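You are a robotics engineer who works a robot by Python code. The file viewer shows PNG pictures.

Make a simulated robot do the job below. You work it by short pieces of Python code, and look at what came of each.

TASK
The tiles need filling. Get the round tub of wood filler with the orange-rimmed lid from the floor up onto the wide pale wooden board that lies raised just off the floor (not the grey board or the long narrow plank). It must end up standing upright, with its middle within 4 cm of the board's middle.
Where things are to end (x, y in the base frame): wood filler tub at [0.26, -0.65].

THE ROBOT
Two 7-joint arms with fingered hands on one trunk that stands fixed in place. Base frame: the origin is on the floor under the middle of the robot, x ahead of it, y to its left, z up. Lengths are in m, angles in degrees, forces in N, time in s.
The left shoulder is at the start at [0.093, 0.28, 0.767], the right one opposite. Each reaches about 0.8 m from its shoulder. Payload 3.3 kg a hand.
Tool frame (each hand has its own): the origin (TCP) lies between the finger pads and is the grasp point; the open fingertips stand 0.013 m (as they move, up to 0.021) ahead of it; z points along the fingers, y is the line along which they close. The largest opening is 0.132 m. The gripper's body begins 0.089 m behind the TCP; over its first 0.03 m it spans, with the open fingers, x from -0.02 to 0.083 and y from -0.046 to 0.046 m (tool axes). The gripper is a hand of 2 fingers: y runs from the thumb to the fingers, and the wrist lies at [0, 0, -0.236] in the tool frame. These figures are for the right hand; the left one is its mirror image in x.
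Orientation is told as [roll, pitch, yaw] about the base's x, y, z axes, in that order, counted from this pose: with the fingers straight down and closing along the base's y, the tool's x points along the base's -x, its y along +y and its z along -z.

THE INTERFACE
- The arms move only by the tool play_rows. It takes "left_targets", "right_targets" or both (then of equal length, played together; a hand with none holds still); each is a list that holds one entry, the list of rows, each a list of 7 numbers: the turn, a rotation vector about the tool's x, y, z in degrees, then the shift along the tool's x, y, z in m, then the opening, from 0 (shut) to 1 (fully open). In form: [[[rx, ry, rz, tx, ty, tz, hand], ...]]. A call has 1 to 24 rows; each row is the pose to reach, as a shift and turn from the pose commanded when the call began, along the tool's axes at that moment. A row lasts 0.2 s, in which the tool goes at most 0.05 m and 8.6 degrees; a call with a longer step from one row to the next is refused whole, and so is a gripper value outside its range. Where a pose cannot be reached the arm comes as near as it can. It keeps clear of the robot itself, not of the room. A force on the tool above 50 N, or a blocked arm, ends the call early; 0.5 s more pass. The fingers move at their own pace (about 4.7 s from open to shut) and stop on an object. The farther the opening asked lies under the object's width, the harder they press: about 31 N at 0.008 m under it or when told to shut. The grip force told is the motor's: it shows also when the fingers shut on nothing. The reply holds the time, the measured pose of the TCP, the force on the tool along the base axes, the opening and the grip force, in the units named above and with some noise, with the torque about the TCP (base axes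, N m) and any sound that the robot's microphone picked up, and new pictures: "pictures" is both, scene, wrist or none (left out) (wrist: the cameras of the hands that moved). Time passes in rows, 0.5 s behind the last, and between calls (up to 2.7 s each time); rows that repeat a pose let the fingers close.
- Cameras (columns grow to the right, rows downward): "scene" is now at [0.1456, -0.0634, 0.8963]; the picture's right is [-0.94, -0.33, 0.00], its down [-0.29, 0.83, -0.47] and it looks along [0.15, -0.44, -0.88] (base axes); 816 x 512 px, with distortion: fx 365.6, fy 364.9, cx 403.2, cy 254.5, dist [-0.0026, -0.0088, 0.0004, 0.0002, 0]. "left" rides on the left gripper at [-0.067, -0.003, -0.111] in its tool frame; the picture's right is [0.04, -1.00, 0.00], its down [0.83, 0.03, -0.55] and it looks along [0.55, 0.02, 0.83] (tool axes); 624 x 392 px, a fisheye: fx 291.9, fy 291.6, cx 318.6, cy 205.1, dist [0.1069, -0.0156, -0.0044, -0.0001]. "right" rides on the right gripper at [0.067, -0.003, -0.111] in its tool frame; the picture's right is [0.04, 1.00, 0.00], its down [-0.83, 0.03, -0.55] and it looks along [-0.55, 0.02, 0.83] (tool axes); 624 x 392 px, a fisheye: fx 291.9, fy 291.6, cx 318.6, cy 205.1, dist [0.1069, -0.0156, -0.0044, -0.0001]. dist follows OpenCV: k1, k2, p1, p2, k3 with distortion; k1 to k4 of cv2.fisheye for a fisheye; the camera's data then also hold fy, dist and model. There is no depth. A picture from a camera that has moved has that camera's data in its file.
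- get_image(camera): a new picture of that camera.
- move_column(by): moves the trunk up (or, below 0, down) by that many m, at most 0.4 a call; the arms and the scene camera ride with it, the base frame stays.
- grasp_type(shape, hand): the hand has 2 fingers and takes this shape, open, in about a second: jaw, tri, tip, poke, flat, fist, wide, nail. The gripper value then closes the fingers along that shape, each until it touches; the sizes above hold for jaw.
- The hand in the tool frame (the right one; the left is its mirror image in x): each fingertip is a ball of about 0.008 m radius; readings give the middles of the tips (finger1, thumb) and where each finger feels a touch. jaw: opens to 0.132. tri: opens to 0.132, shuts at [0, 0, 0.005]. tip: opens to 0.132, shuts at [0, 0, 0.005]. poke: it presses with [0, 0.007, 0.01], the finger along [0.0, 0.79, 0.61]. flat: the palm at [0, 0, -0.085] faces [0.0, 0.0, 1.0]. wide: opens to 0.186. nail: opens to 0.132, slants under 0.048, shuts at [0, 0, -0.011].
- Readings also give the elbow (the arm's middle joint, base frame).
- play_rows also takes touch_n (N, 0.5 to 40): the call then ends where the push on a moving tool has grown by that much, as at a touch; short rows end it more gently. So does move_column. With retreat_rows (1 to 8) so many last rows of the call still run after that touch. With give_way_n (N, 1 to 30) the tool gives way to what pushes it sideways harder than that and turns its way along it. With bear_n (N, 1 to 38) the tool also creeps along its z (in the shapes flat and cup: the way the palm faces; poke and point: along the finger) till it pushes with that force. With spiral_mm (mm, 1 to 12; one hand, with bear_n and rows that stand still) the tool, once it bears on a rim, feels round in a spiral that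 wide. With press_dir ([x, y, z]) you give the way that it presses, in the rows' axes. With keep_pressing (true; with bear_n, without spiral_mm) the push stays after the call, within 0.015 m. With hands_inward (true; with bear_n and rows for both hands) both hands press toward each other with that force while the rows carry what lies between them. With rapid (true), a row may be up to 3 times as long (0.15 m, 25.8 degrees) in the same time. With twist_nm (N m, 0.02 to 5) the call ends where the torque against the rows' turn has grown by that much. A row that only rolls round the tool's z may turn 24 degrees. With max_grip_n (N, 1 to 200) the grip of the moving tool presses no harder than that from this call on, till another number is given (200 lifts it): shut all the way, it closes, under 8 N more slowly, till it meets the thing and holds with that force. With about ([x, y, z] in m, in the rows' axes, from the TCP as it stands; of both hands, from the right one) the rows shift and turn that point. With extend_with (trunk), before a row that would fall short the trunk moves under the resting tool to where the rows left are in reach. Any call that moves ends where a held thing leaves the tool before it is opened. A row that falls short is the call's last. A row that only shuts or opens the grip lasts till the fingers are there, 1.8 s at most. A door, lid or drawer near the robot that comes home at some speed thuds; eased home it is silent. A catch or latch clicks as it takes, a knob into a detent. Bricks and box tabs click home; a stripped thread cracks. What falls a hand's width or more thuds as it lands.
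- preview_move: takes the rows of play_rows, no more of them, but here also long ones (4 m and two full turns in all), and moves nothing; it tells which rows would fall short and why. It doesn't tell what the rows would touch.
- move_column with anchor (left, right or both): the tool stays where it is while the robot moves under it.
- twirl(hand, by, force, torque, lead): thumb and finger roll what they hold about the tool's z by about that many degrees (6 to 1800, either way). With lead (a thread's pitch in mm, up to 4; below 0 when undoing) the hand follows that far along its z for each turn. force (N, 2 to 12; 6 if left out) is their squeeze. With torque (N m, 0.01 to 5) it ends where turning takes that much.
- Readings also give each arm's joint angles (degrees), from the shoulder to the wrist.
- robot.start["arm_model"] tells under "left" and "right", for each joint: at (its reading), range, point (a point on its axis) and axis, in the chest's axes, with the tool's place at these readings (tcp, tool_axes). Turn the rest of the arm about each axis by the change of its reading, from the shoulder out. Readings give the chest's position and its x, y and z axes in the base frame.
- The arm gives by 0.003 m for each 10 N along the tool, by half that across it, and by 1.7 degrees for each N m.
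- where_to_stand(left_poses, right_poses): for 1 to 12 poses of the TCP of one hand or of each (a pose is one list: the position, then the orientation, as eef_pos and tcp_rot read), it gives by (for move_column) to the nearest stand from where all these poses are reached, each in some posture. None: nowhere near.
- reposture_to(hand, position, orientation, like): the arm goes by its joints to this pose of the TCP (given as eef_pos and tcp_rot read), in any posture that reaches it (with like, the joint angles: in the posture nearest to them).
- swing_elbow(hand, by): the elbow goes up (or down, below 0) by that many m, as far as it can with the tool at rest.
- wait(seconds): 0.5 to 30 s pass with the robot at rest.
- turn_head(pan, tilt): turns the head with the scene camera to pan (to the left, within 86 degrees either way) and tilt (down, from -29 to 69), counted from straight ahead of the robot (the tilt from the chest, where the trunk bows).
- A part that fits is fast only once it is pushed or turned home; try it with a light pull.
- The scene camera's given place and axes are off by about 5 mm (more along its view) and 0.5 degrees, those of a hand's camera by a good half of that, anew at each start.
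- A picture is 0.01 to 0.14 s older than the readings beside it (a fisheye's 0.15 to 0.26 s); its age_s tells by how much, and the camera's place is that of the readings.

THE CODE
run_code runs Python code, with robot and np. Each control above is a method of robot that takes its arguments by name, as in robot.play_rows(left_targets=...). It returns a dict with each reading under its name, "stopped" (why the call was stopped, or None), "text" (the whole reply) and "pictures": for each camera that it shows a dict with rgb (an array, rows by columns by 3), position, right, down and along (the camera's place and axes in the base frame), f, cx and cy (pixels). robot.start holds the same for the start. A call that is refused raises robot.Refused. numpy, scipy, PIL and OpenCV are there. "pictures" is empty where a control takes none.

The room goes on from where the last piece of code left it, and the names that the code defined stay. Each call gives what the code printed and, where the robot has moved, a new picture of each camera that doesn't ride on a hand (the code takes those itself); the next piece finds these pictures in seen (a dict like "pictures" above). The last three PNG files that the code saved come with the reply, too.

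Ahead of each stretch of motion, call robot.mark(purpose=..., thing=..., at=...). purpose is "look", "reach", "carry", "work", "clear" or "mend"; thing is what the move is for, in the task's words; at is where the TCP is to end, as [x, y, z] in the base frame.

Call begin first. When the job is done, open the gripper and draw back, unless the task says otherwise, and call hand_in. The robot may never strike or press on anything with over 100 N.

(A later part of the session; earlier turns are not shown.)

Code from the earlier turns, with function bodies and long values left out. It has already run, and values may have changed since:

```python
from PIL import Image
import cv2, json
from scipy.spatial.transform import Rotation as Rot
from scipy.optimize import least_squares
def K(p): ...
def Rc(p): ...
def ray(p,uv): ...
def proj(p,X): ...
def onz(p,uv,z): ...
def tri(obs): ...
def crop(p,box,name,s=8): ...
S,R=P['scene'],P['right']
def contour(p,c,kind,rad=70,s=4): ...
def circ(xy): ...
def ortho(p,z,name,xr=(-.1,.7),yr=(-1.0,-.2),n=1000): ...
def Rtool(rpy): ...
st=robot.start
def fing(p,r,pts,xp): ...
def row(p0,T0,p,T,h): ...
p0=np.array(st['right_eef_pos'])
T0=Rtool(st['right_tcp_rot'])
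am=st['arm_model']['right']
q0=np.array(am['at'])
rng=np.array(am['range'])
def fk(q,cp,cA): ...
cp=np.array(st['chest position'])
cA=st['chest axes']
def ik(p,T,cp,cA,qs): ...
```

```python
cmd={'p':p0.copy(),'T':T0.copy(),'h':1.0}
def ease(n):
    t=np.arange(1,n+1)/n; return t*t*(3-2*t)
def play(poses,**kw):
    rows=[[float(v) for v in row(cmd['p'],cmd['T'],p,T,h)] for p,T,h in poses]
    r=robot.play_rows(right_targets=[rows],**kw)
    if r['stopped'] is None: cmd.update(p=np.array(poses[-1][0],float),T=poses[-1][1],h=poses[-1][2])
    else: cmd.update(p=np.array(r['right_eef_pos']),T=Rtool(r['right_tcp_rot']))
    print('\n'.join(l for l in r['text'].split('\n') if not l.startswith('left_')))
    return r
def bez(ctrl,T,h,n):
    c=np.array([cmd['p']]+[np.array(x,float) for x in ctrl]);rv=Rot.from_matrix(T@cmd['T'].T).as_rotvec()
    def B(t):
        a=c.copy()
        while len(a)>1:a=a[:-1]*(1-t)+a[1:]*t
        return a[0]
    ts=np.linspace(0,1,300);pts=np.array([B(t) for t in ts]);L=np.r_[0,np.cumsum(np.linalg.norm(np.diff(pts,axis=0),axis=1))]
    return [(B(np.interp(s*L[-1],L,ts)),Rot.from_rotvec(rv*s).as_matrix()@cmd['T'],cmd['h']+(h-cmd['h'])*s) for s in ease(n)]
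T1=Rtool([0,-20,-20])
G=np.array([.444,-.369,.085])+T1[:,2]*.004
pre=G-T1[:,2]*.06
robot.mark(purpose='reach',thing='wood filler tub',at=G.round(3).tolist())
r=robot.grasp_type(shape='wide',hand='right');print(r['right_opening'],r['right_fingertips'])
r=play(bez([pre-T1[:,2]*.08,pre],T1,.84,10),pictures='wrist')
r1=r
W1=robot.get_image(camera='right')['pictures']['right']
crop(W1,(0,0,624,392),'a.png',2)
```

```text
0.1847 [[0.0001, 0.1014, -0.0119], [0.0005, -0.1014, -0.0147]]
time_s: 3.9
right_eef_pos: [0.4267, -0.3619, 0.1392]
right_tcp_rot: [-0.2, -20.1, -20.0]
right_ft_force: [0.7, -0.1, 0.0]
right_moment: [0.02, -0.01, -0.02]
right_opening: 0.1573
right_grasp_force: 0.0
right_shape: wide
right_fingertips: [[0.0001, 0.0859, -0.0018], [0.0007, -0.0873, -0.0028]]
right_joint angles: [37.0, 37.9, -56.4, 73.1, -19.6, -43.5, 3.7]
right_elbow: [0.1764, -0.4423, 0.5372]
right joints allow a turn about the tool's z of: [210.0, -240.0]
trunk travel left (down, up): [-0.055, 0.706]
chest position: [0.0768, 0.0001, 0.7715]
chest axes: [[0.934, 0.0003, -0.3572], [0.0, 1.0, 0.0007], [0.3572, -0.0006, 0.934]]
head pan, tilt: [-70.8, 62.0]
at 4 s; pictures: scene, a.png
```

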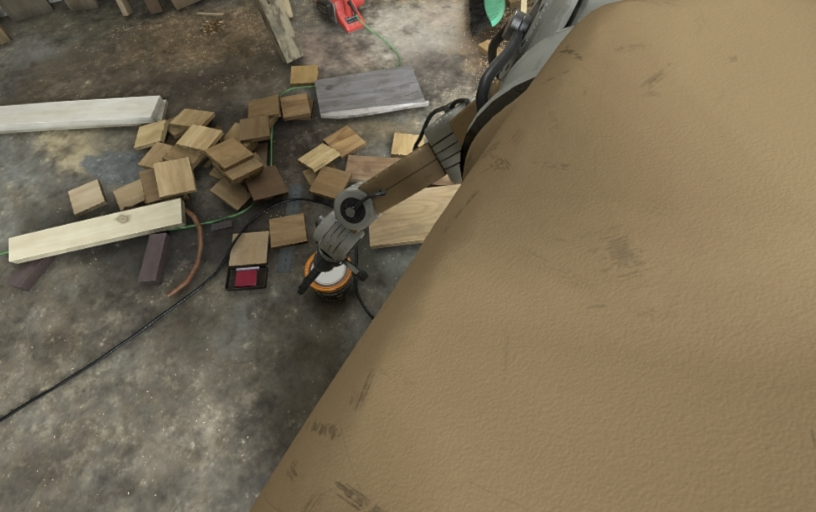

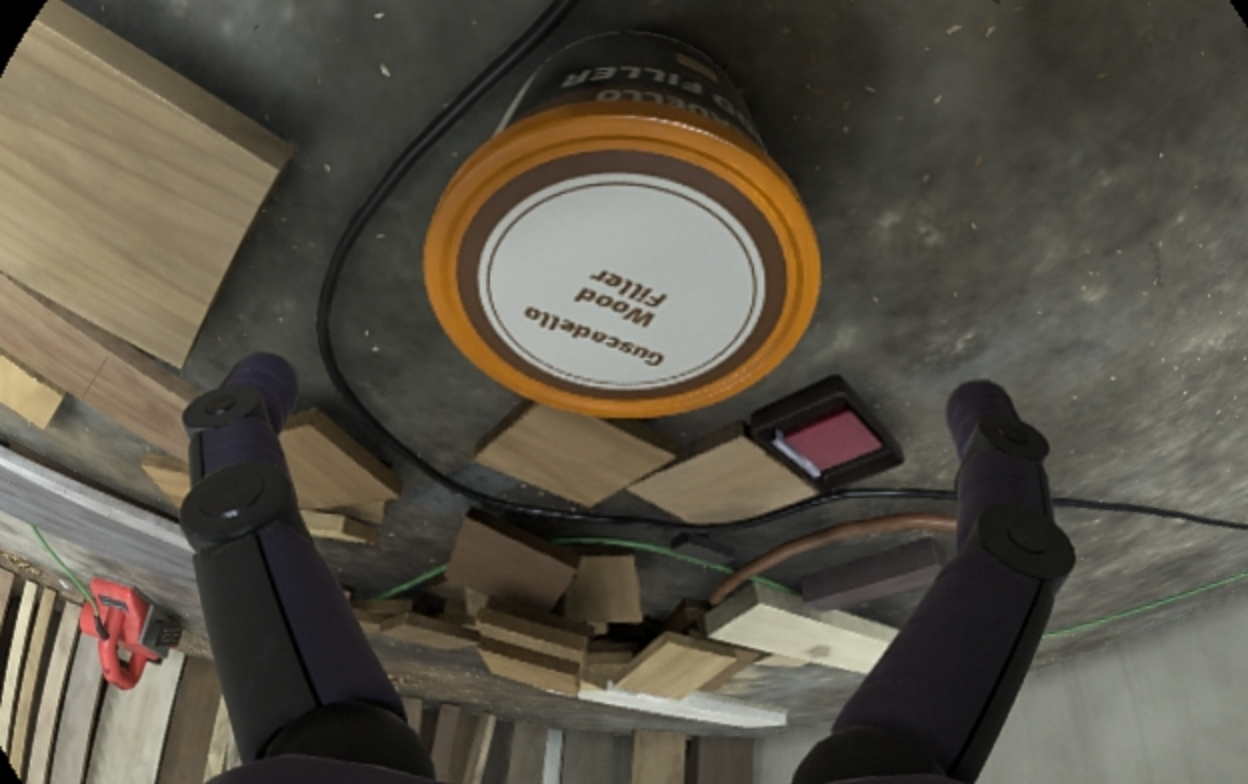

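```python
S1=seen['scene']
a=contour(W1,(311,130),'white',120);b=contour(R,(336,212),'white')
ao=contour(W1,(311,130),'orange',120)
for z in [.08,.084,.088,.092]:
    print(z,circ(onz(W1,a,z)[:,:2]),circ(onz(R,b,z)[:,:2]),'o',circ(onz(W1,ao[(ao[:,1]>90)&(ao[:,1]<185)],z-.003)[:,:2]))
bp=np.array([(530,78),(560,50),(600,35),(630,31),(665,36),(700,52),(730,78)])/2-.25
print('base',circ(onz(W1,bp,0)[:,:2]))
print(fing(W1,r1,np.array([(222,405),(232,497),(1012,436),(1026,537)])/2-.25,0.011))
print(fing(W1,r1,np.array([(266,381),(979,407)])/2-.25,0.0))
print('board corner',tri([(W1,(281/2-.25,170/2-.25)),(R,(500/2-.25,309/2-.25)),(S1,(370.5,246))]))
print('bottom',onz(W1,(295/2-.25,149/2-.25),0))
print('far corner',tri([(W1,(181/2-.25,368/2-.25)),(S1,(366.5,195))]))
crop(W1,(0,0,200,200),'a.png',5);crop(S1,(340,160,480,270),'b.png',7);crop(W1,(200,0,424,220),'c.png',5)
```

```text
0.08 (array([ 0.4496, -0.3752]), np.float64(0.0459), np.float64(0.0001)) (array([ 0.4496, -0.3698]), np.float64(0.0431), np.float64(0.0003)) o (array([ 0.4526, -0.3762]), np.float64(0.065), np.float64(0.0002))
0.084 (array([ 0.4462, -0.3738]), np.float64(0.0446), np.float64(0.0001)) (array([ 0.4468, -0.3702]), np.float64(0.0426), np.float64(0.0003)) o (array([ 0.4491, -0.3749]), np.float64(0.0632), np.float64(0.0002))
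0.088 (array([ 0.4427, -0.3725]), np.float64(0.0433), np.float64(0.0001)) (array([ 0.444 , -0.3707]), np.float64(0.0421), np.float64(0.0003)) o (array([ 0.4457, -0.3735]), np.float64(0.0613), np.float64(0.0002))
0.092 (array([ 0.4393, -0.3711]), np.float64(0.042), np.float64(0.0001)) (array([ 0.4412, -0.3711]), np.float64(0.0416), np.float64(0.0003)) o (array([ 0.4422, -0.3722]), np.float64(0.0595), np.float64(0.0002))
base (array([ 0.4416, -0.3714]), np.float64(0.0493), np.float64(0.0001))
[[ 0.011  -0.0811 -0.0252]
 [ 0.011  -0.0628 -0.0504]
 [ 0.011   0.0733 -0.0269]
 [ 0.011   0.0604 -0.0541]]
[[ 0.     -0.0902  0.002 ]
 [ 0.      0.0849  0.0009]]
board corner (array([ 0.38571573, -0.4929461 ,  0.03124006]), [array([1.1, 1.9]), array([ 0.4, -0.7]), array([ 0.3, -0.1])])
bottom [ 3.87394086e-01 -5.06281356e-01 -2.77555756e-17]
far corner (array([ 0.45635652, -0.64649072,  0.03435383]), [array([2.2, 1.9]), array([1.1, 0.2])])
at 4 s; pictures: a.png, b.png, c.png
```

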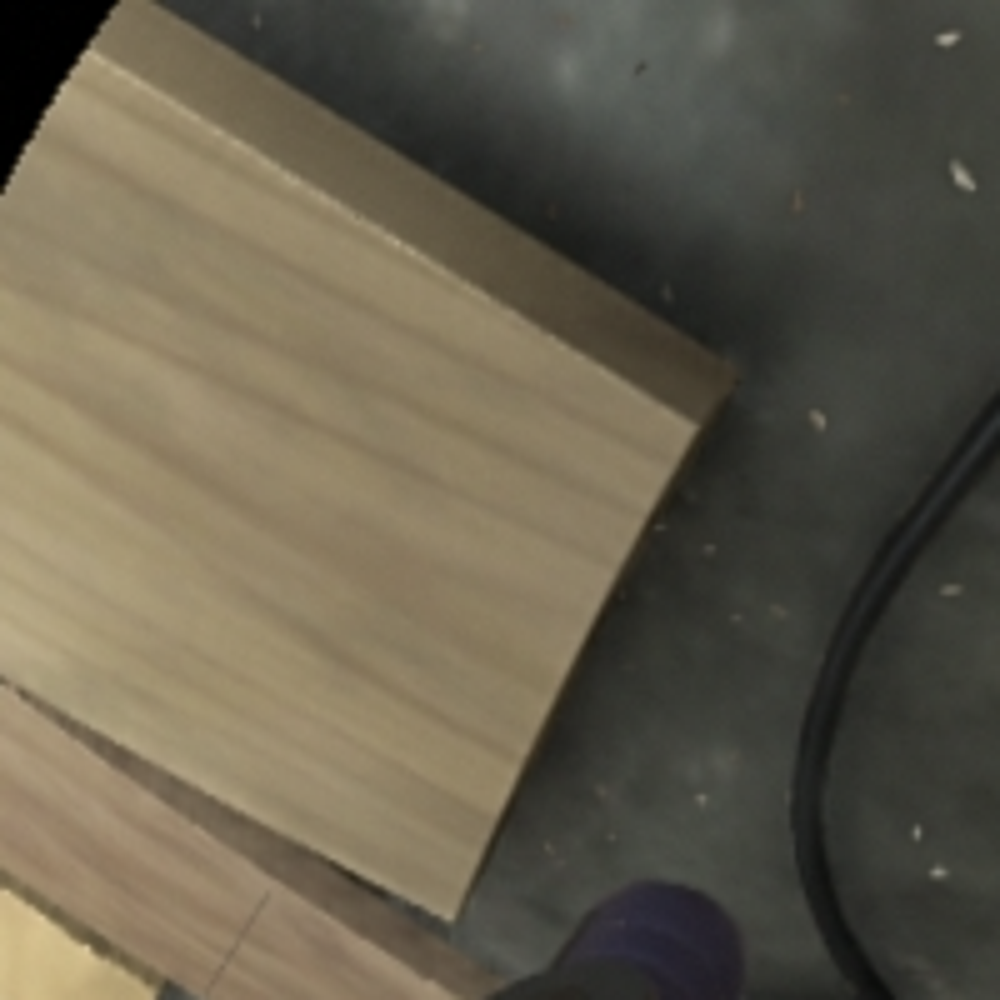

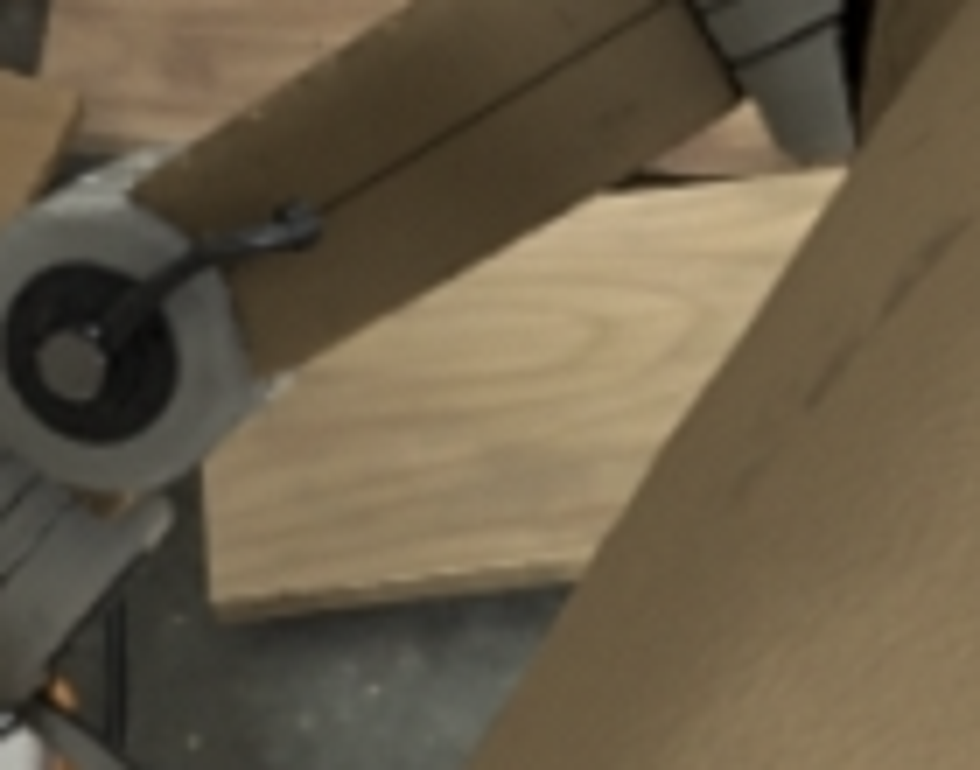

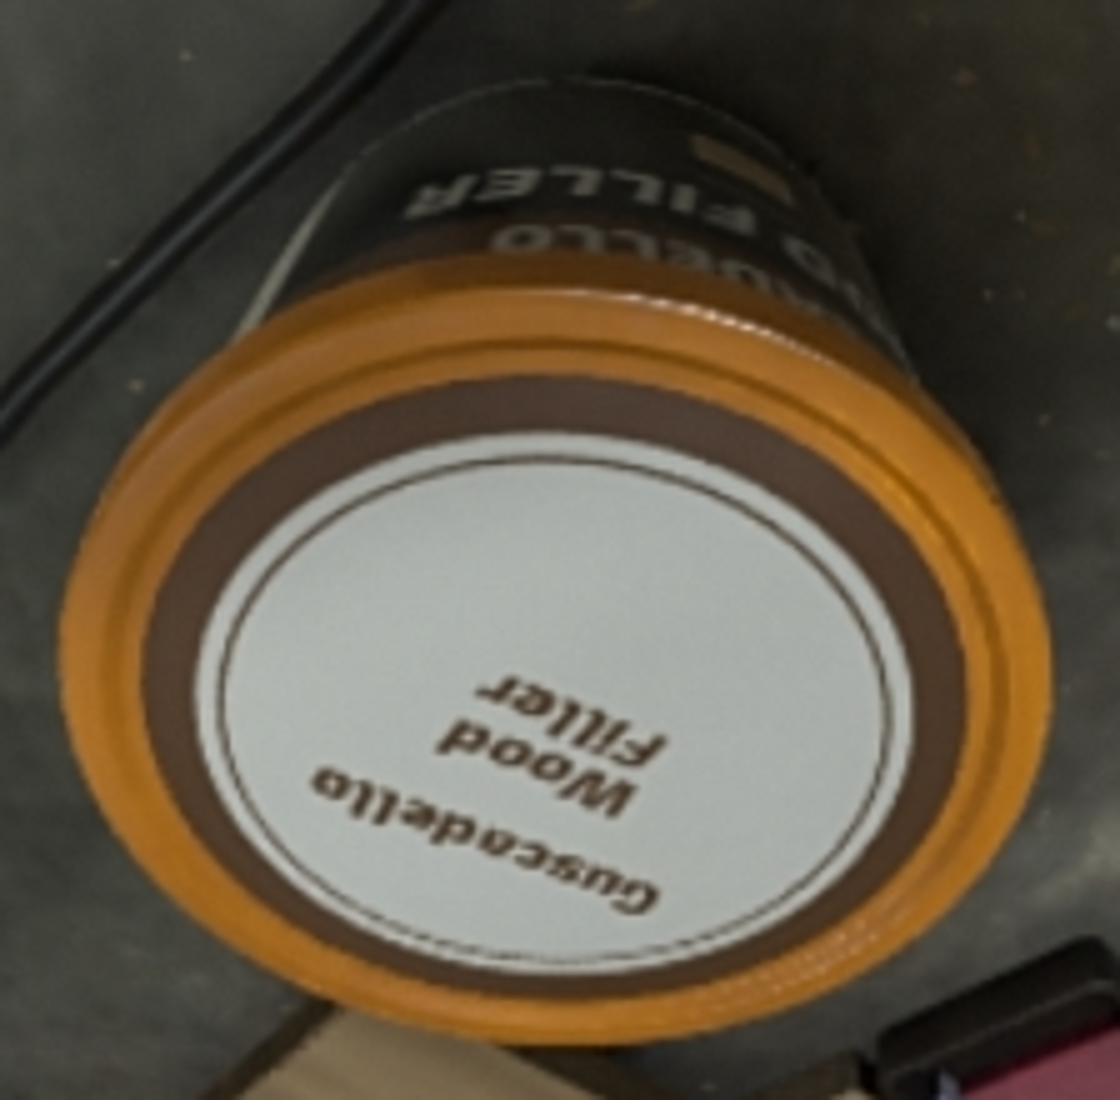

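```python
C0=np.array([.441,-.369,.089])
G=C0+T1[:,2]*.007
robot.mark(purpose='reach',thing='wood filler tub',at=G.round(3).tolist())
poses=bez([G],T1,.78,6)+[(G,T1,.55),(G,T1,.55)]
r2=play(poses,pictures='wrist')
W2=robot.get_image(camera='right')['pictures']['right']
crop(W2,(0,0,624,392),'a.png',2)
```

```text
time_s: 7.1
right_eef_pos: [0.4432, -0.3694, 0.0831]
right_tcp_rot: [-0.3, -20.1, -19.8]
right_ft_force: [2.1, -0.9, 0.4]
right_mean force: [2.77, 0.2, 0.24]
right_moment: [-0.03, 0.02, 0.03]
right_opening: 0.1096
right_grasp_force: 31.2
right_shape: wide
right_fingertips: [[0.0, 0.0606, 0.005], [0.0005, -0.0632, 0.006]]
right_touch: [[0.0008, 0.058, -0.0015], [0.0006, -0.0586, -0.0083]]
right_joint angles: [42.3, 26.1, -59.9, 45.0, -13.2, -28.9, -4.0]
right_elbow: [0.2063, -0.386, 0.5188]
right joints allow a turn about the tool's z of: [360.0, -240.0]
trunk travel left (down, up): [-0.055, 0.706]
chest position: [0.0771, 0.0001, 0.7714]
chest axes: [[0.9339, 0.0002, -0.3576], [0.0, 1.0, 0.0007], [0.3576, -0.0006, 0.9339]]
head pan, tilt: [-70.8, 62.0]
at 7 s; pictures: scene, a.png
```

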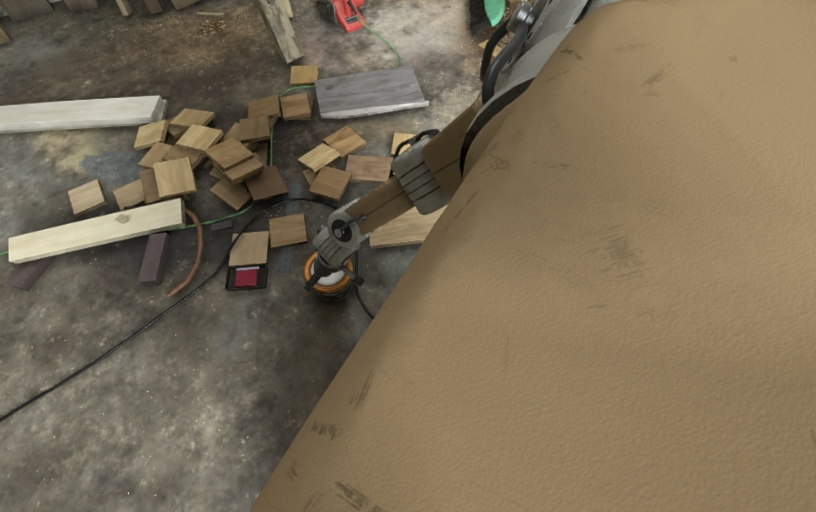

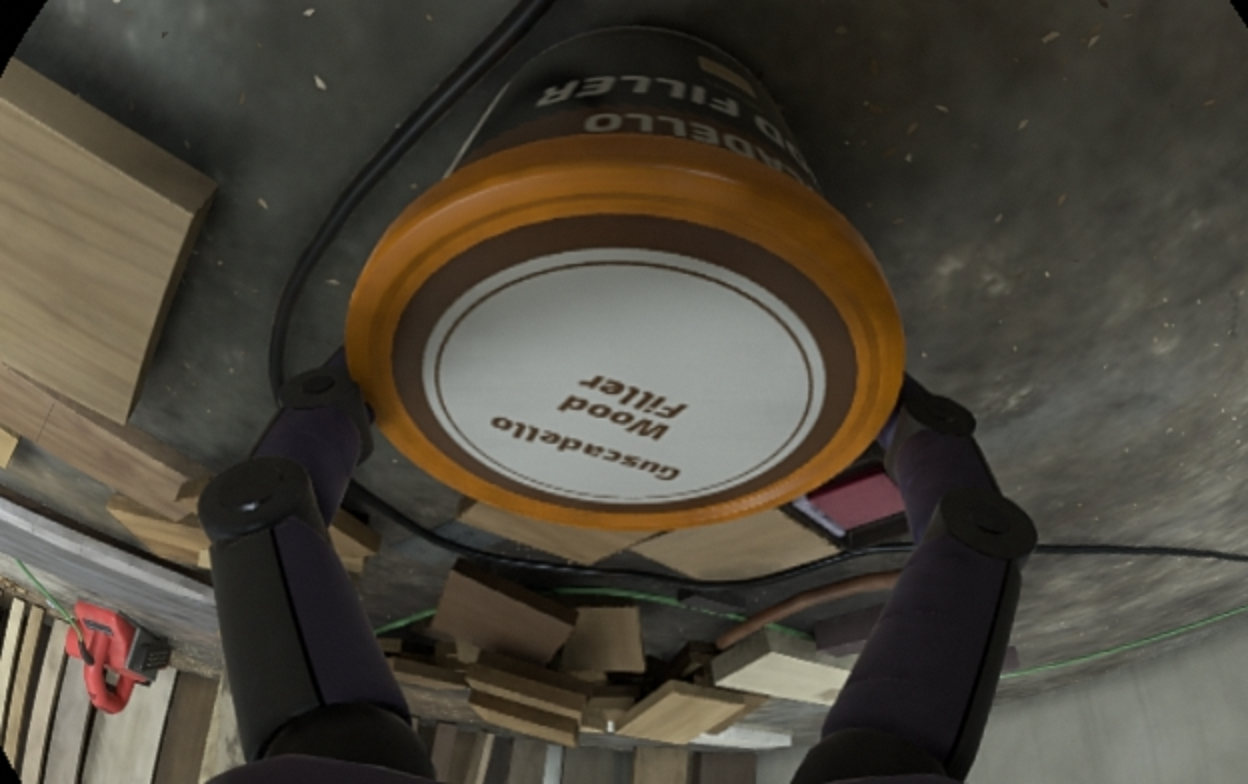

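```python
T2=Rtool([0,-20,-55])
off=T1.T@(C0-G)
D=np.array([.26,-.65,.089+.033])-T2@off
robot.mark(purpose='carry',thing='wood filler tub',at=D.round(3).tolist())
r3=play(bez([G+[0,0,.05],G+[-.005,-.01,.075]],T1,.55,7))
W3=robot.get_image(camera='right')['pictures']['right']
crop(W3,(0,0,624,392),'a.png',2)
def lidpose(p,c,guess):
    a=contour(p,c,'white',150);d=ray(p,a[::5])
    def f(x):
        n=np.array([x[3],x[4],1]);n/=np.linalg.norm(n)
        X=p['position']+d*(((x[:3]-p['position'])@n)/(d@n))[:,None]
        return np.linalg.norm(X-x[:3],axis=1)-.042
    s=least_squares(f,np.r_[guess,0,0]);return s.x[:3].round(4),np.degrees(np.arctan(s.x[3:])).round(1),s.fun.std().round(5)
print(lidpose(W1,(311,130),C0));print(lidpose(W2,(311,170),C0));print(lidpose(W3,(311,170),C0+[0,0,.075]))
```

```text
time_s: 8.4
right_eef_pos: [0.4395, -0.375, 0.1442]
right_tcp_rot: [-0.2, -20.1, -20.0]
right_ft_force: [-0.2, 0.8, -0.6]
right_moment: [0.02, -0.01, 0.03]
right_opening: 0.0936
right_grasp_force: 0.0
right_shape: wide
right_fingertips: [[-0.0007, 0.0582, 0.0065], [0.0004, -0.0577, 0.005]]
right_joint angles: [38.6, 38.1, -54.3, 70.9, -22.4, -41.8, 3.0]
right_elbow: [0.1845, -0.4411, 0.5394]
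right joints allow a turn about the tool's z of: [230.0, -240.0]
trunk travel left (down, up): [-0.055, 0.706]
chest position: [0.0768, 0.0001, 0.7715]
chest axes: [[0.934, 0.0003, -0.3572], [0.0, 1.0, 0.0007], [0.3572, -0.0006, 0.934]]
head pan, tilt: [-70.8, 62.0]
heard: pop
stopped in row 6 (right hand): the held thing left the tool; the commanded pose is now the measured one
(array([ 0.4396, -0.3712,  0.0915]), array([-0.3,  0.2]), np.float64(8e-05))
(array([ 0.4456, -0.3726,  0.0867]), array([-1.1,  0.6]), np.float64(0.00132))
Traceback (most recent call last):
  File "code11", line 16, in <module>
    print(lidpose(W1,(311,130),C0));print(lidpose(W2,(311,170),C0));print(lidpose(W3,(311,170),C0+[0,0,.075]))
                                                                          ~~~~~~~^^^^^^^^^^^^^^^^^^^^^^^^^^^^
  File "code11", line 10, in lidpose
    a=contour(p,c,'white',150);d=ray(p,a[::5])
  File "code3", line 11, in contour
    k=max(cs,key=cv2.contourArea).reshape(-1,2).astype(float)
      ~~~^^^^^^^^^^^^^^^^^^^^^^^^
ValueError: max() iterable argument is empty
at 9 s; pictures: scene, a.png
```

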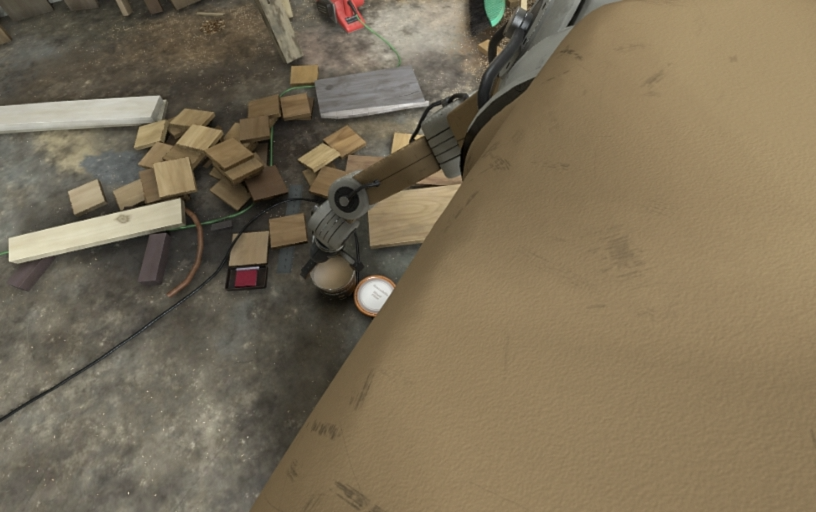

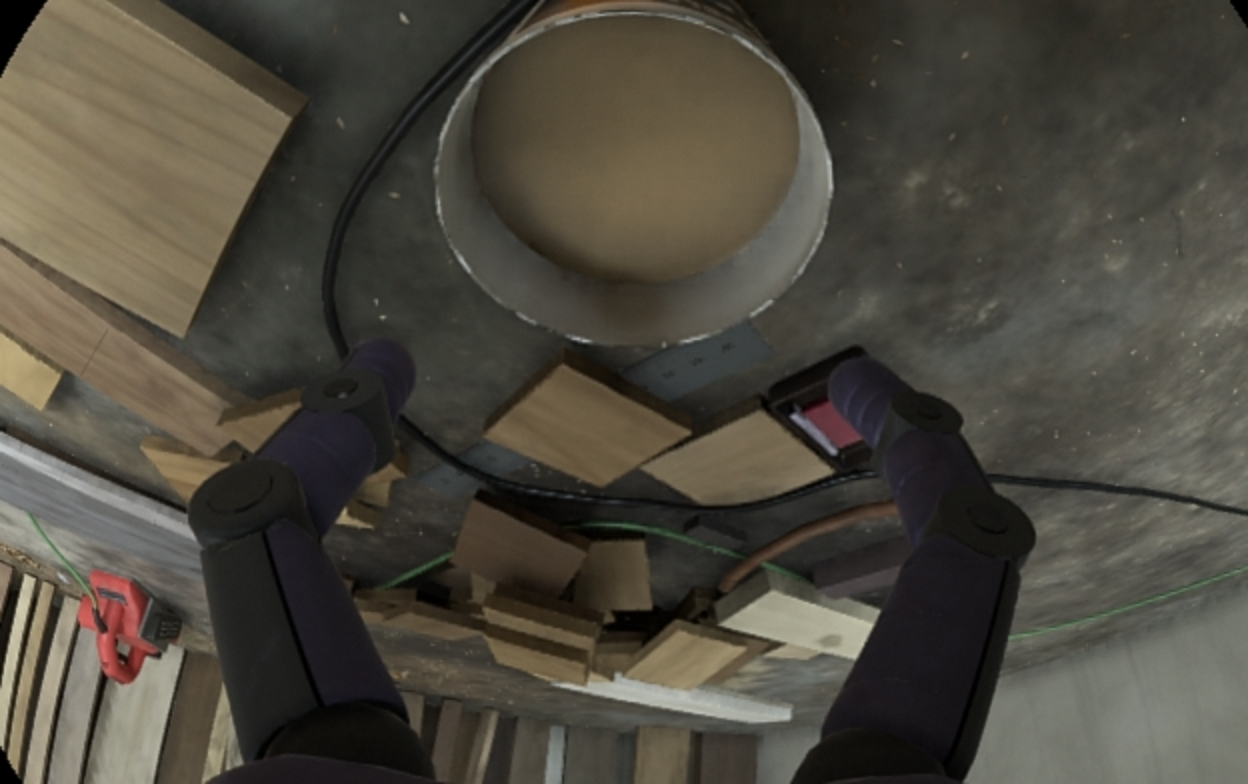

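```python
ra=robot.get_image(camera='scene');S3=ra['pictures']['scene'];print(ra['text'])
W3=robot.get_image(camera='right')['pictures']['right']
L3=robot.get_image(camera='left')['pictures']['left']
crop(S3,(290,220,420,340),'a.png',8);crop(W3,(0,0,624,392),'b.png',2)
print(onz(S3,(376,296),.01))
```

```text
taken
[ 0.32417562 -0.36932629  0.01      ]
at 9 s; pictures: a.png, b.png
```

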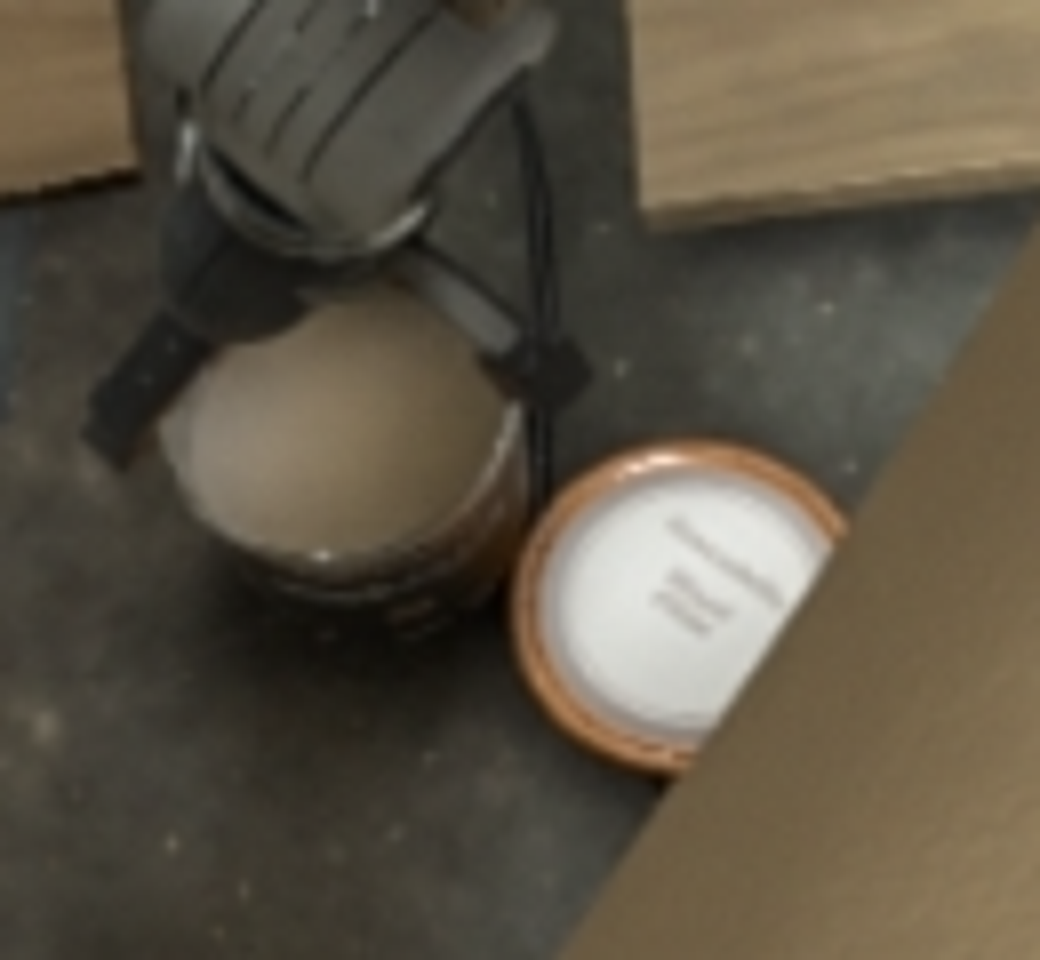

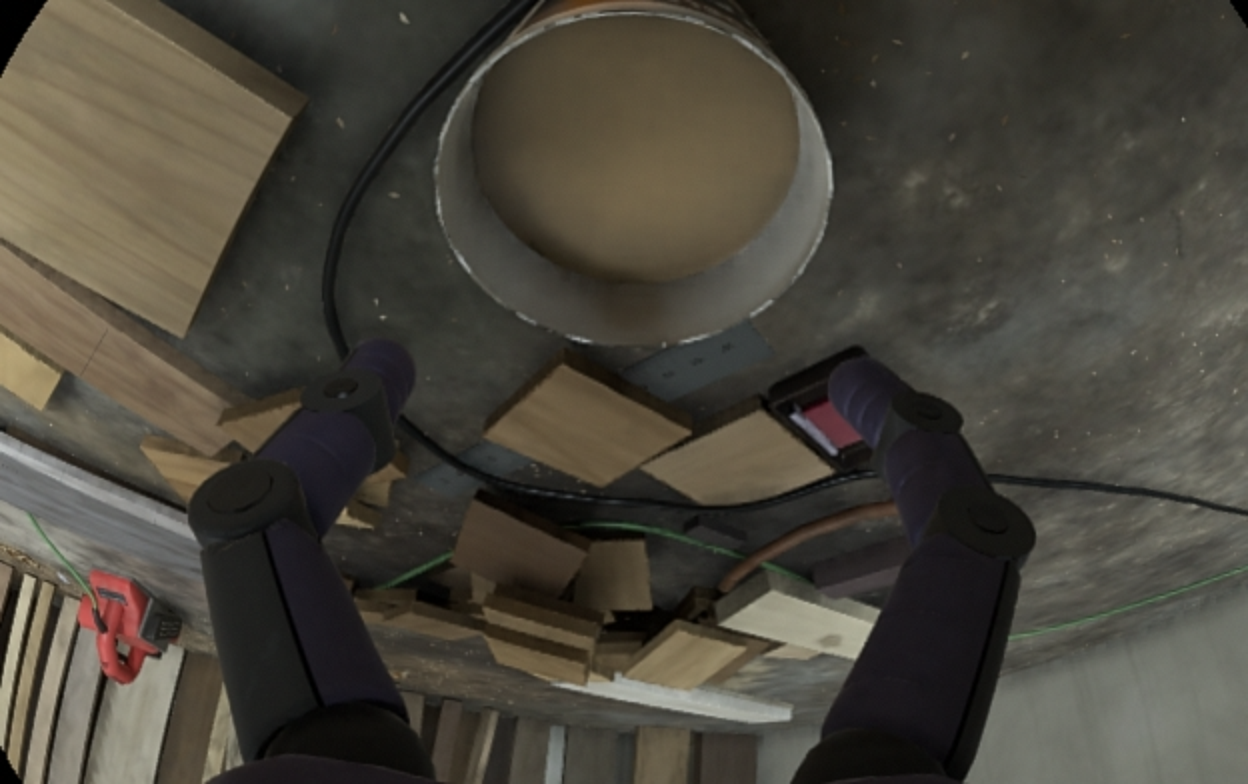

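```python
rim=np.array([(436,180),(446,120),(480,68),(540,30),(620,13),(700,22),(770,57),(815,115),(832,180),(822,235),(775,298),(715,332),(630,345),(540,325),(475,280),(445,230)])/2-.25
for z in [.082,.085,.088,.091]: print(z,circ(onz(W3,rim,z)[:,:2]))
fil=np.array([(472,140),(490,205),(540,255),(630,282),(720,265),(775,215),(799,150)])/2-.25
for z in [.05,.06,.07]: print('fill',z,circ(onz(W3,fil,z)[:,:2]))
rs=np.array([(160,420),(175,480),(240,545),(325,562),(420,535),(490,475),(520,410)])/8+[290,220]-.5
print(circ(onz(S3,rs,.088)[:,:2]))
ls=np.array([(848,520),(790,465),(700,438),(620,450),(545,510),(512,595),(525,670),(580,742),(660,775)])/8+[290,220]-.5
print('lid',circ(onz(S3,ls,.012)[:,:2]))
print('cable',onz(R,np.array([(822,0),(805,100),(765,200),(700,272),(640,302),(560,328),(480,360)])/2-.25,.004).round(3))
print(fing(W2,r2,np.array([(316,385),(256,485),(940,412),(986,520)])/2-.25,0.011))
print(fing(W3,r3,np.array([(341,388),(246,490),(925,410),(984,518)])/2-.25,0.011))
# lid in tool frame at the first grasp
wd=np.array([(423,365),(445,310),(520,263),(615,248),(720,268),(795,315),(826,385),(800,450),(730,490),(640,503),(540,487),(460,440)])/2-.25
for z in [.088,.0915]:print(circ(onz(W2,wd,z)[:,:2]))
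print(r2['right_eef_pos']+np.array(r2['right_touch'])@Rtool(r2['right_tcp_rot']).T)
# lid side profile: near edge points in W2/W1 -> heights on the cylinder of radius .0595
def oncyl(p,uv,c,rad):
    d=ray(p,uv);o=p['position'][:2]-c;a=d[:2]@d[:2];b=2*o@d[:2];cc=o@o-rad**2
    t=(-b-np.sqrt(b*b-4*a*cc))/2/a;return (p['position']+t*d).round(4)
for v in [133,165,175]: print(oncyl(W2,(625/2,v/2-.25),np.array([.4405,-.371]),.0595))
crop(W2,(160,0,470,280),'a.png',4)
```

```text
0.082 (array([ 0.4374, -0.3757]), np.float64(0.0565), np.float64(0.0003))
0.085 (array([ 0.4354, -0.375 ]), np.float64(0.0553), np.float64(0.0003))
0.088 (array([ 0.4335, -0.3743]), np.float64(0.0541), np.float64(0.0003))
0.091 (array([ 0.4316, -0.3736]), np.float64(0.053), np.float64(0.0003))
fill 0.05 (array([ 0.4388, -0.376 ]), np.float64(0.0535), np.float64(0.0003))
fill 0.06 (array([ 0.4335, -0.3741]), np.float64(0.0504), np.float64(0.0003))
fill 0.07 (array([ 0.4282, -0.3722]), np.float64(0.0473), np.float64(0.0003))
(array([ 0.436 , -0.3731]), np.float64(0.0551), np.float64(0.0005))
lid (array([ 0.3256, -0.372 ]), np.float64(0.0582), np.float64(0.0006))
cable [[ 0.173 -0.289  0.004]
 [ 0.238 -0.292  0.004]
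 [ 0.308 -0.311  0.004]
 [ 0.364 -0.352  0.004]
 [ 0.39  -0.394  0.004]
 [ 0.414 -0.455  0.004]
 [ 0.444 -0.52   0.004]]
[[ 0.011  -0.0615 -0.0197]
 [ 0.011  -0.0579 -0.0491]
 [ 0.011   0.0587 -0.0218]
 [ 0.011   0.0534 -0.0516]]
[[ 0.011  -0.0538 -0.0223]
 [ 0.011  -0.0571 -0.0512]
 [ 0.011   0.0545 -0.0228]
 [ 0.011   0.0521 -0.052 ]]
(array([ 0.4438, -0.3711]), np.float64(0.0433), np.float64(0.0007))
(array([ 0.4393, -0.3694]), np.float64(0.0413), np.float64(0.0006))
[[ 0.46175552 -0.31442853  0.0839485 ]
 [ 0.42005189 -0.42330119  0.09097632]]
[ 0.3844 -0.3512  0.0863]
[ 0.3845 -0.3509  0.0951]
[ 0.3845 -0.3508  0.0976]
at 9 s; pictures: a.png
```

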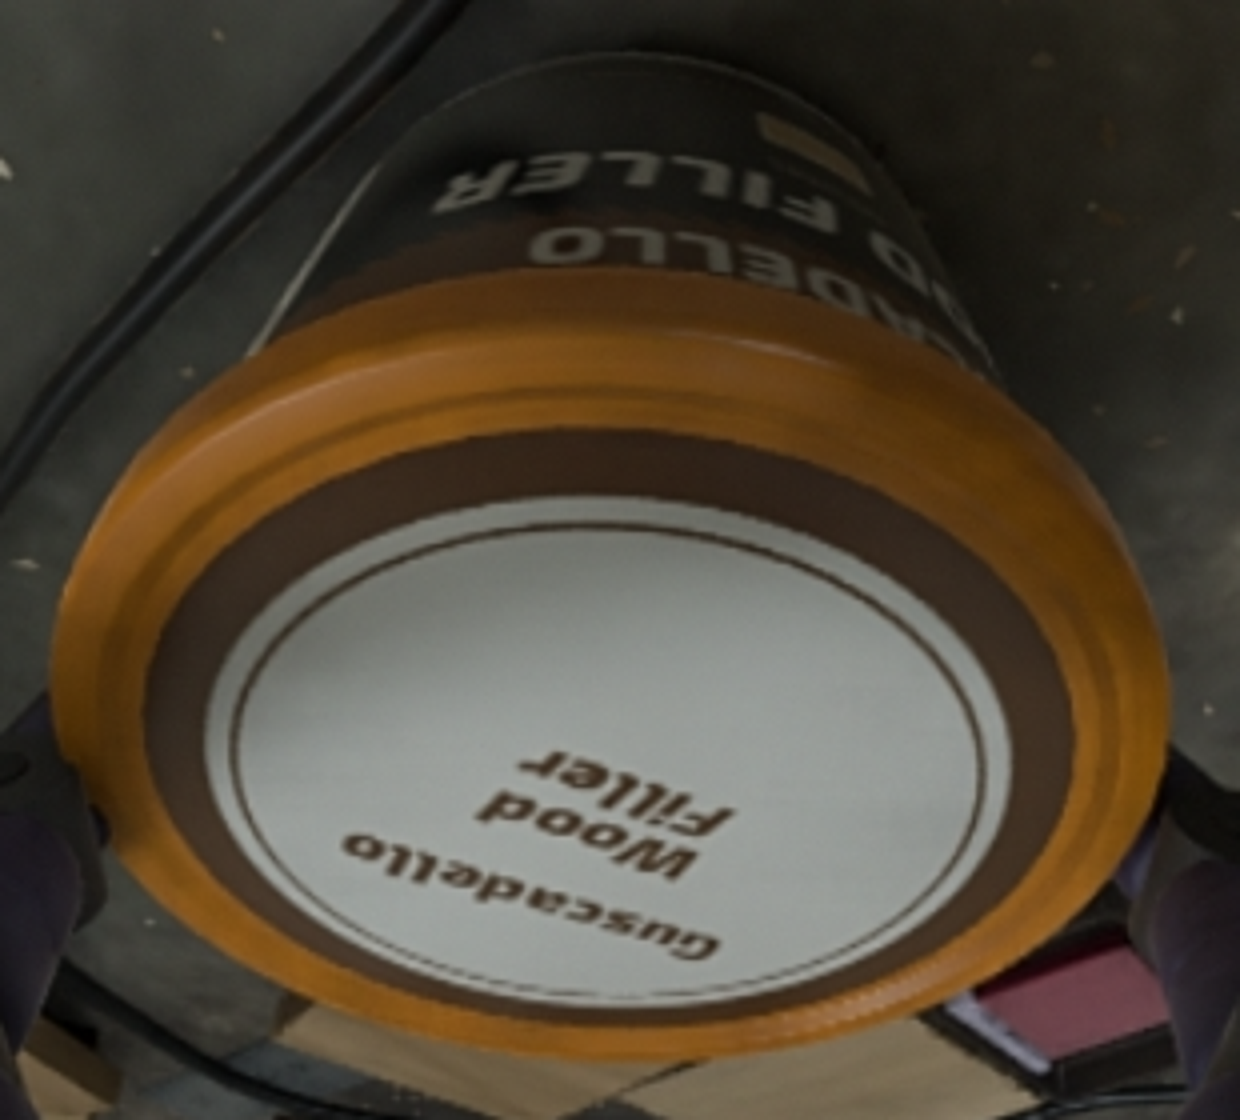

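```python
from scipy.ndimage import map_coordinates, gaussian_filter
def circle_pts(x,rad,ang):
    n=np.array([x[3],x[4],1.]);n/=np.linalg.norm(n);e1=np.cross([0,1,0],n);e1/=np.linalg.norm(e1);e2=np.cross(n,e1)
    return x[:3]+rad*(np.cos(ang)[:,None]*e1+np.sin(ang)[:,None]*e2)
def fitc(p,uv,rad,x0,level=False):
    d=ray(p,uv)
    def f(x):
        n=np.array([x[3],x[4],1]);n/=np.linalg.norm(n)
        X=p['position']+d*(((x[:3]-p['position'])@n)/(d@n))[:,None]
        return np.r_[np.linalg.norm(X-x[:3],axis=1)-rad,x[3:]*(10 if level else 0)]
    s=least_squares(f,x0,loss='soft_l1',f_scale=.0002);return s.x,np.median(abs(s.fun))
def edgefit(p,x0,rad=.042,w=.003,ang=None,level=False):
    g=gaussian_filter(p['rgb'][...,2].astype(float),.7);x=np.array(x0,float)
    if ang is None: ang=np.linspace(0,2*np.pi,90,endpoint=False)
    for it in range(3):
        rs=np.linspace(rad-w,rad+w,61);U=np.array([proj(p,circle_pts(x,r_,ang)) for r_ in rs])
        V=map_coordinates(g,[U[...,1],U[...,0]],order=1,mode='nearest')
        uv=[]
        for j in range(len(ang)):
            th=(V[:,j].max()+V[-8:,j].mean())/2;k=np.where(V[:,j]>th)[0]
            if len(k) and k[-1]<60 and 1<U[k[-1],j,1]<g.shape[0]-2: uv.append((U[k[-1],j]+U[k[-1]+1,j])/2)
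        x,e=fitc(p,np.array(uv),rad,x,level)
    return x,e
def show(x,e=0): print(x[:3].round(4),np.degrees(np.arctan(x[3:])).round(1),round(e,5))
xa,e=edgefit(R,[.4412,-.3711,.0915,0,0]);show(xa,e)
xb,e=edgefit(W1,[.4396,-.3712,.0915,0,0]);show(xb,e)
x0,e=fitc(W2,wd,.042,np.r_[C0,0,0]);show(x0,e)
xc,e=edgefit(W2,x0);show(xc,e)
print('in tool',(xc[:3]-r2['right_eef_pos'])@Rtool(r2['right_tcp_rot']))
print('base W2',circ(onz(W2,np.array([(385,160),(450,105),(530,68),(630,50),(720,62),(800,95),(860,145)])/4+[160,0]-.5,0)[:,:2]))
def over(p,r,name,circles=()):
    im=cv2.resize(p['rgb'],None,fx=2,fy=2,interpolation=cv2.INTER_CUBIC);im=(255*(im/255.)**.6).astype(np.uint8)
    T=Rtool(r['right_tcp_rot'])
    for t in r['right_fingertips']:
        X=r['right_eef_pos']+T@t;u=proj(p,X)[0]*2+.5
        cv2.circle(im,tuple(int(round(v)) for v in u),int(2*300*.008/np.linalg.norm(X-p['position'])),(0,255,0),1)
    for x,rad in circles:
        for u in proj(p,circle_pts(np.array(x,float),rad,np.linspace(0,6.283,120)))*2+.5: cv2.circle(im,tuple(int(round(v)) for v in u),1,(0,255,255),-1)
    Image.fromarray(im).save(name)
over(W2,r2,'a.png',[(xc,.042)]);over(W1,r1,'b.png',[(xb,.042)]);over(W3,r3,'c.png')
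```

```text
[ 0.4402 -0.3712  0.0937] [-0.1 -0.2] 9e-05
[ 0.4396 -0.3713  0.0916] [-0.6  0.1] 4e-05
[ 0.4407 -0.3706  0.0902] [-0.7 -1.7] 8e-05
[ 0.4411 -0.3709  0.0898] [-0.7  0.1] 4e-05
in tool [-0.00093672 -0.00216631 -0.00677277]
base W2 (array([ 0.4401, -0.3699]), np.float64(0.0471), np.float64(0.0002))
at 9 s; pictures: a.png, b.png, c.png
```

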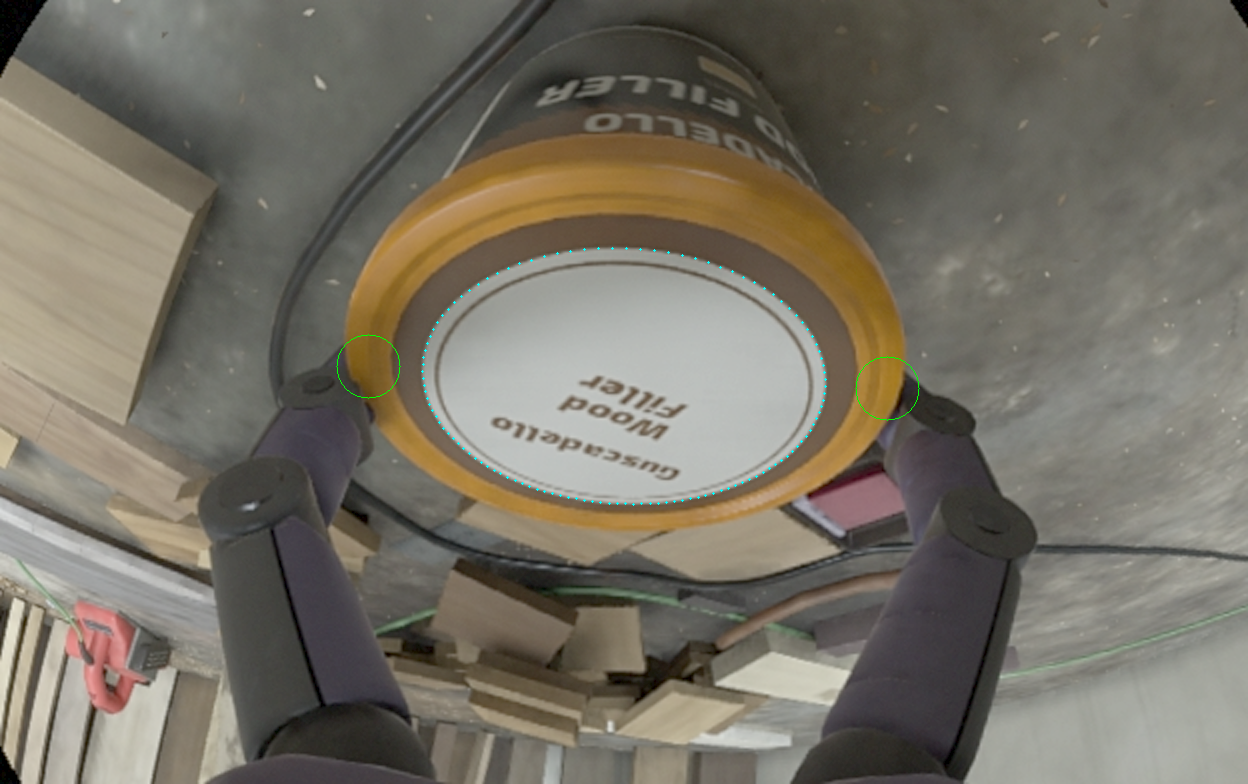

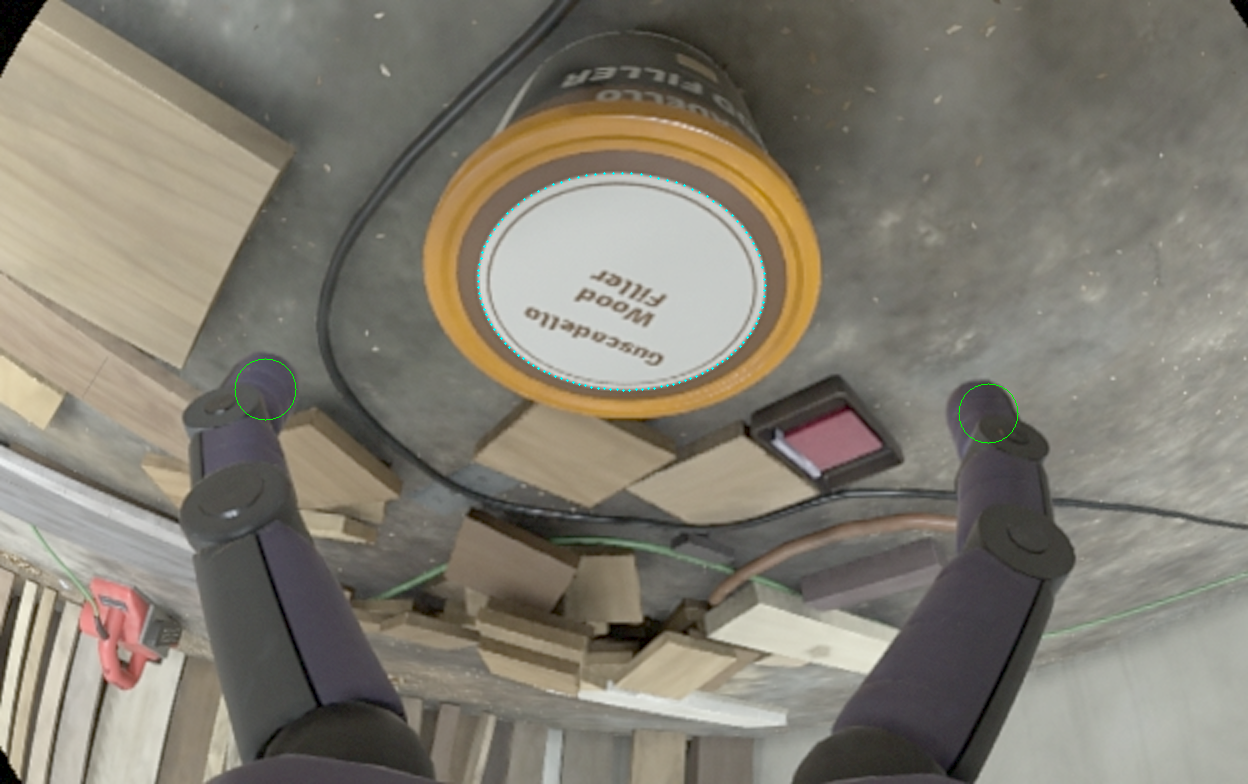

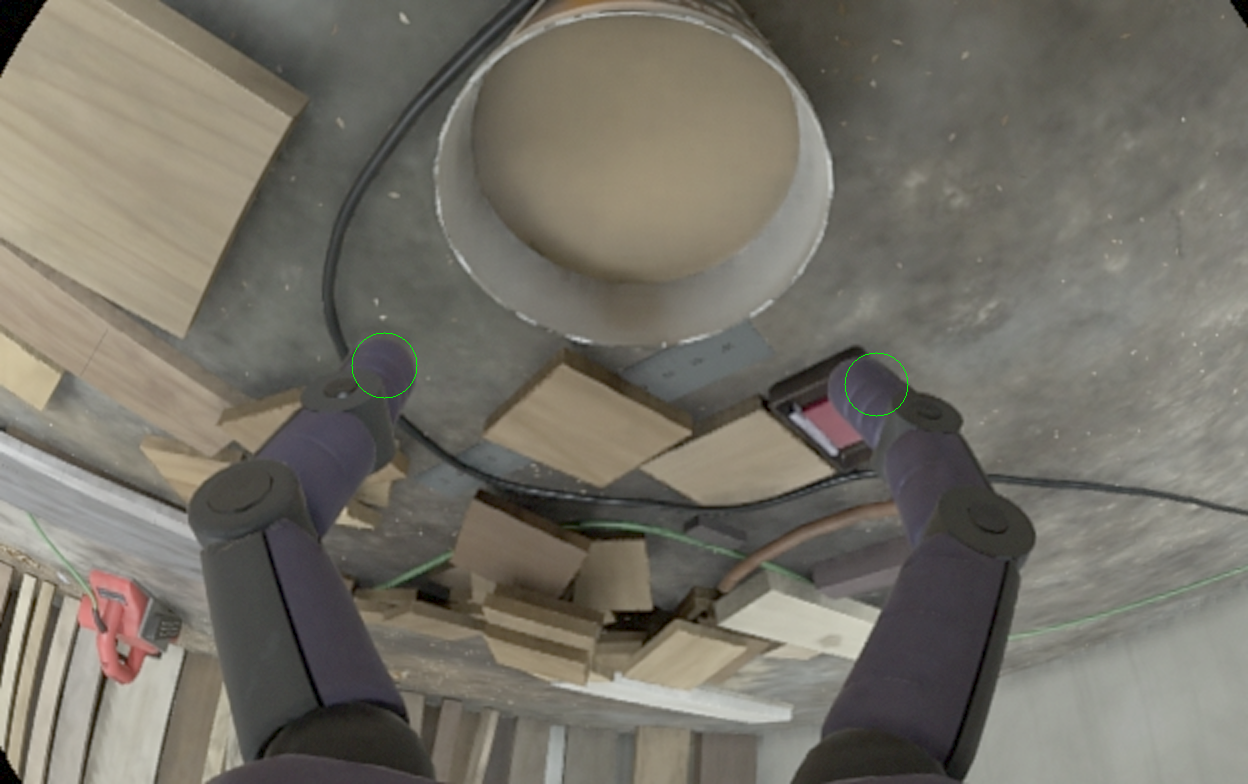

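```python
def prof(p,x,uv):
    d=ray(p,uv);n=np.array([x[3],x[4],1.]);n/=np.linalg.norm(n)
    def f(q):
        c=x[:3]+n*q[1];X=p['position']+d*(((c-p['position'])@n)/(d@n))[:,None]
        return np.linalg.norm(X-c,axis=1)-q[0]
    s=least_squares(f,[.058,0],loss='soft_l1',f_scale=.0002);return s.x.round(4),np.median(abs(s.fun)).round(5)
for p,x,c in [(W2,xc,(311,170)),(W1,xb,(311,130)),(R,xa,(336,212))]:
    o=contour(p,c,'orange',150 if p is not R else 70)
    vm=(o[:,1].min()+o[:,1].max())/2;h=o[:,1].max()-vm
    print('far/top edge',prof(p,x,o[o[:,1]>vm+.2*h]),'near/bottom edge',prof(p,x,o[o[:,1]<vm-.2*h]))
im=(255*(W2['rgb']/255.)**.55).astype(np.uint8)
a=cv2.resize(im[150:240,130:220],None,fx=8,fy=8,interpolation=cv2.INTER_CUBIC);b=cv2.resize(im[160:250,410:500],None,fx=8,fy=8,interpolation=cv2.INTER_CUBIC)
T=Rtool(r2['right_tcp_rot'])
for img,o_,y in [(a,(130,150),-.0625),(b,(410,160),.061)]:
    for z in [.005,-.007,-.015,-.022]:
        u=(proj(W2,r2['right_eef_pos']+T@[0,y,z])[0]-o_+.5)*8;cv2.circle(img,tuple(int(v) for v in u),4,(0,255,0),-1)
Image.fromarray(np.hstack([a,b])).save('a.png')
```

```text
far/top edge (array([0.057 , 0.0012]), np.float64(0.00025)) near/bottom edge (array([ 0.0582, -0.0012]), np.float64(0.0006))
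far/top edge (array([0.0577, 0.0008]), np.float64(0.00016)) near/bottom edge (array([ 0.058 , -0.0048]), np.float64(0.00016))
far/top edge (array([0.0577, 0.    ]), np.float64(0.00015)) near/bottom edge (array([ 0.0575, -0.0043]), np.float64(0.00044))
at 9 s; pictures: a.png
```

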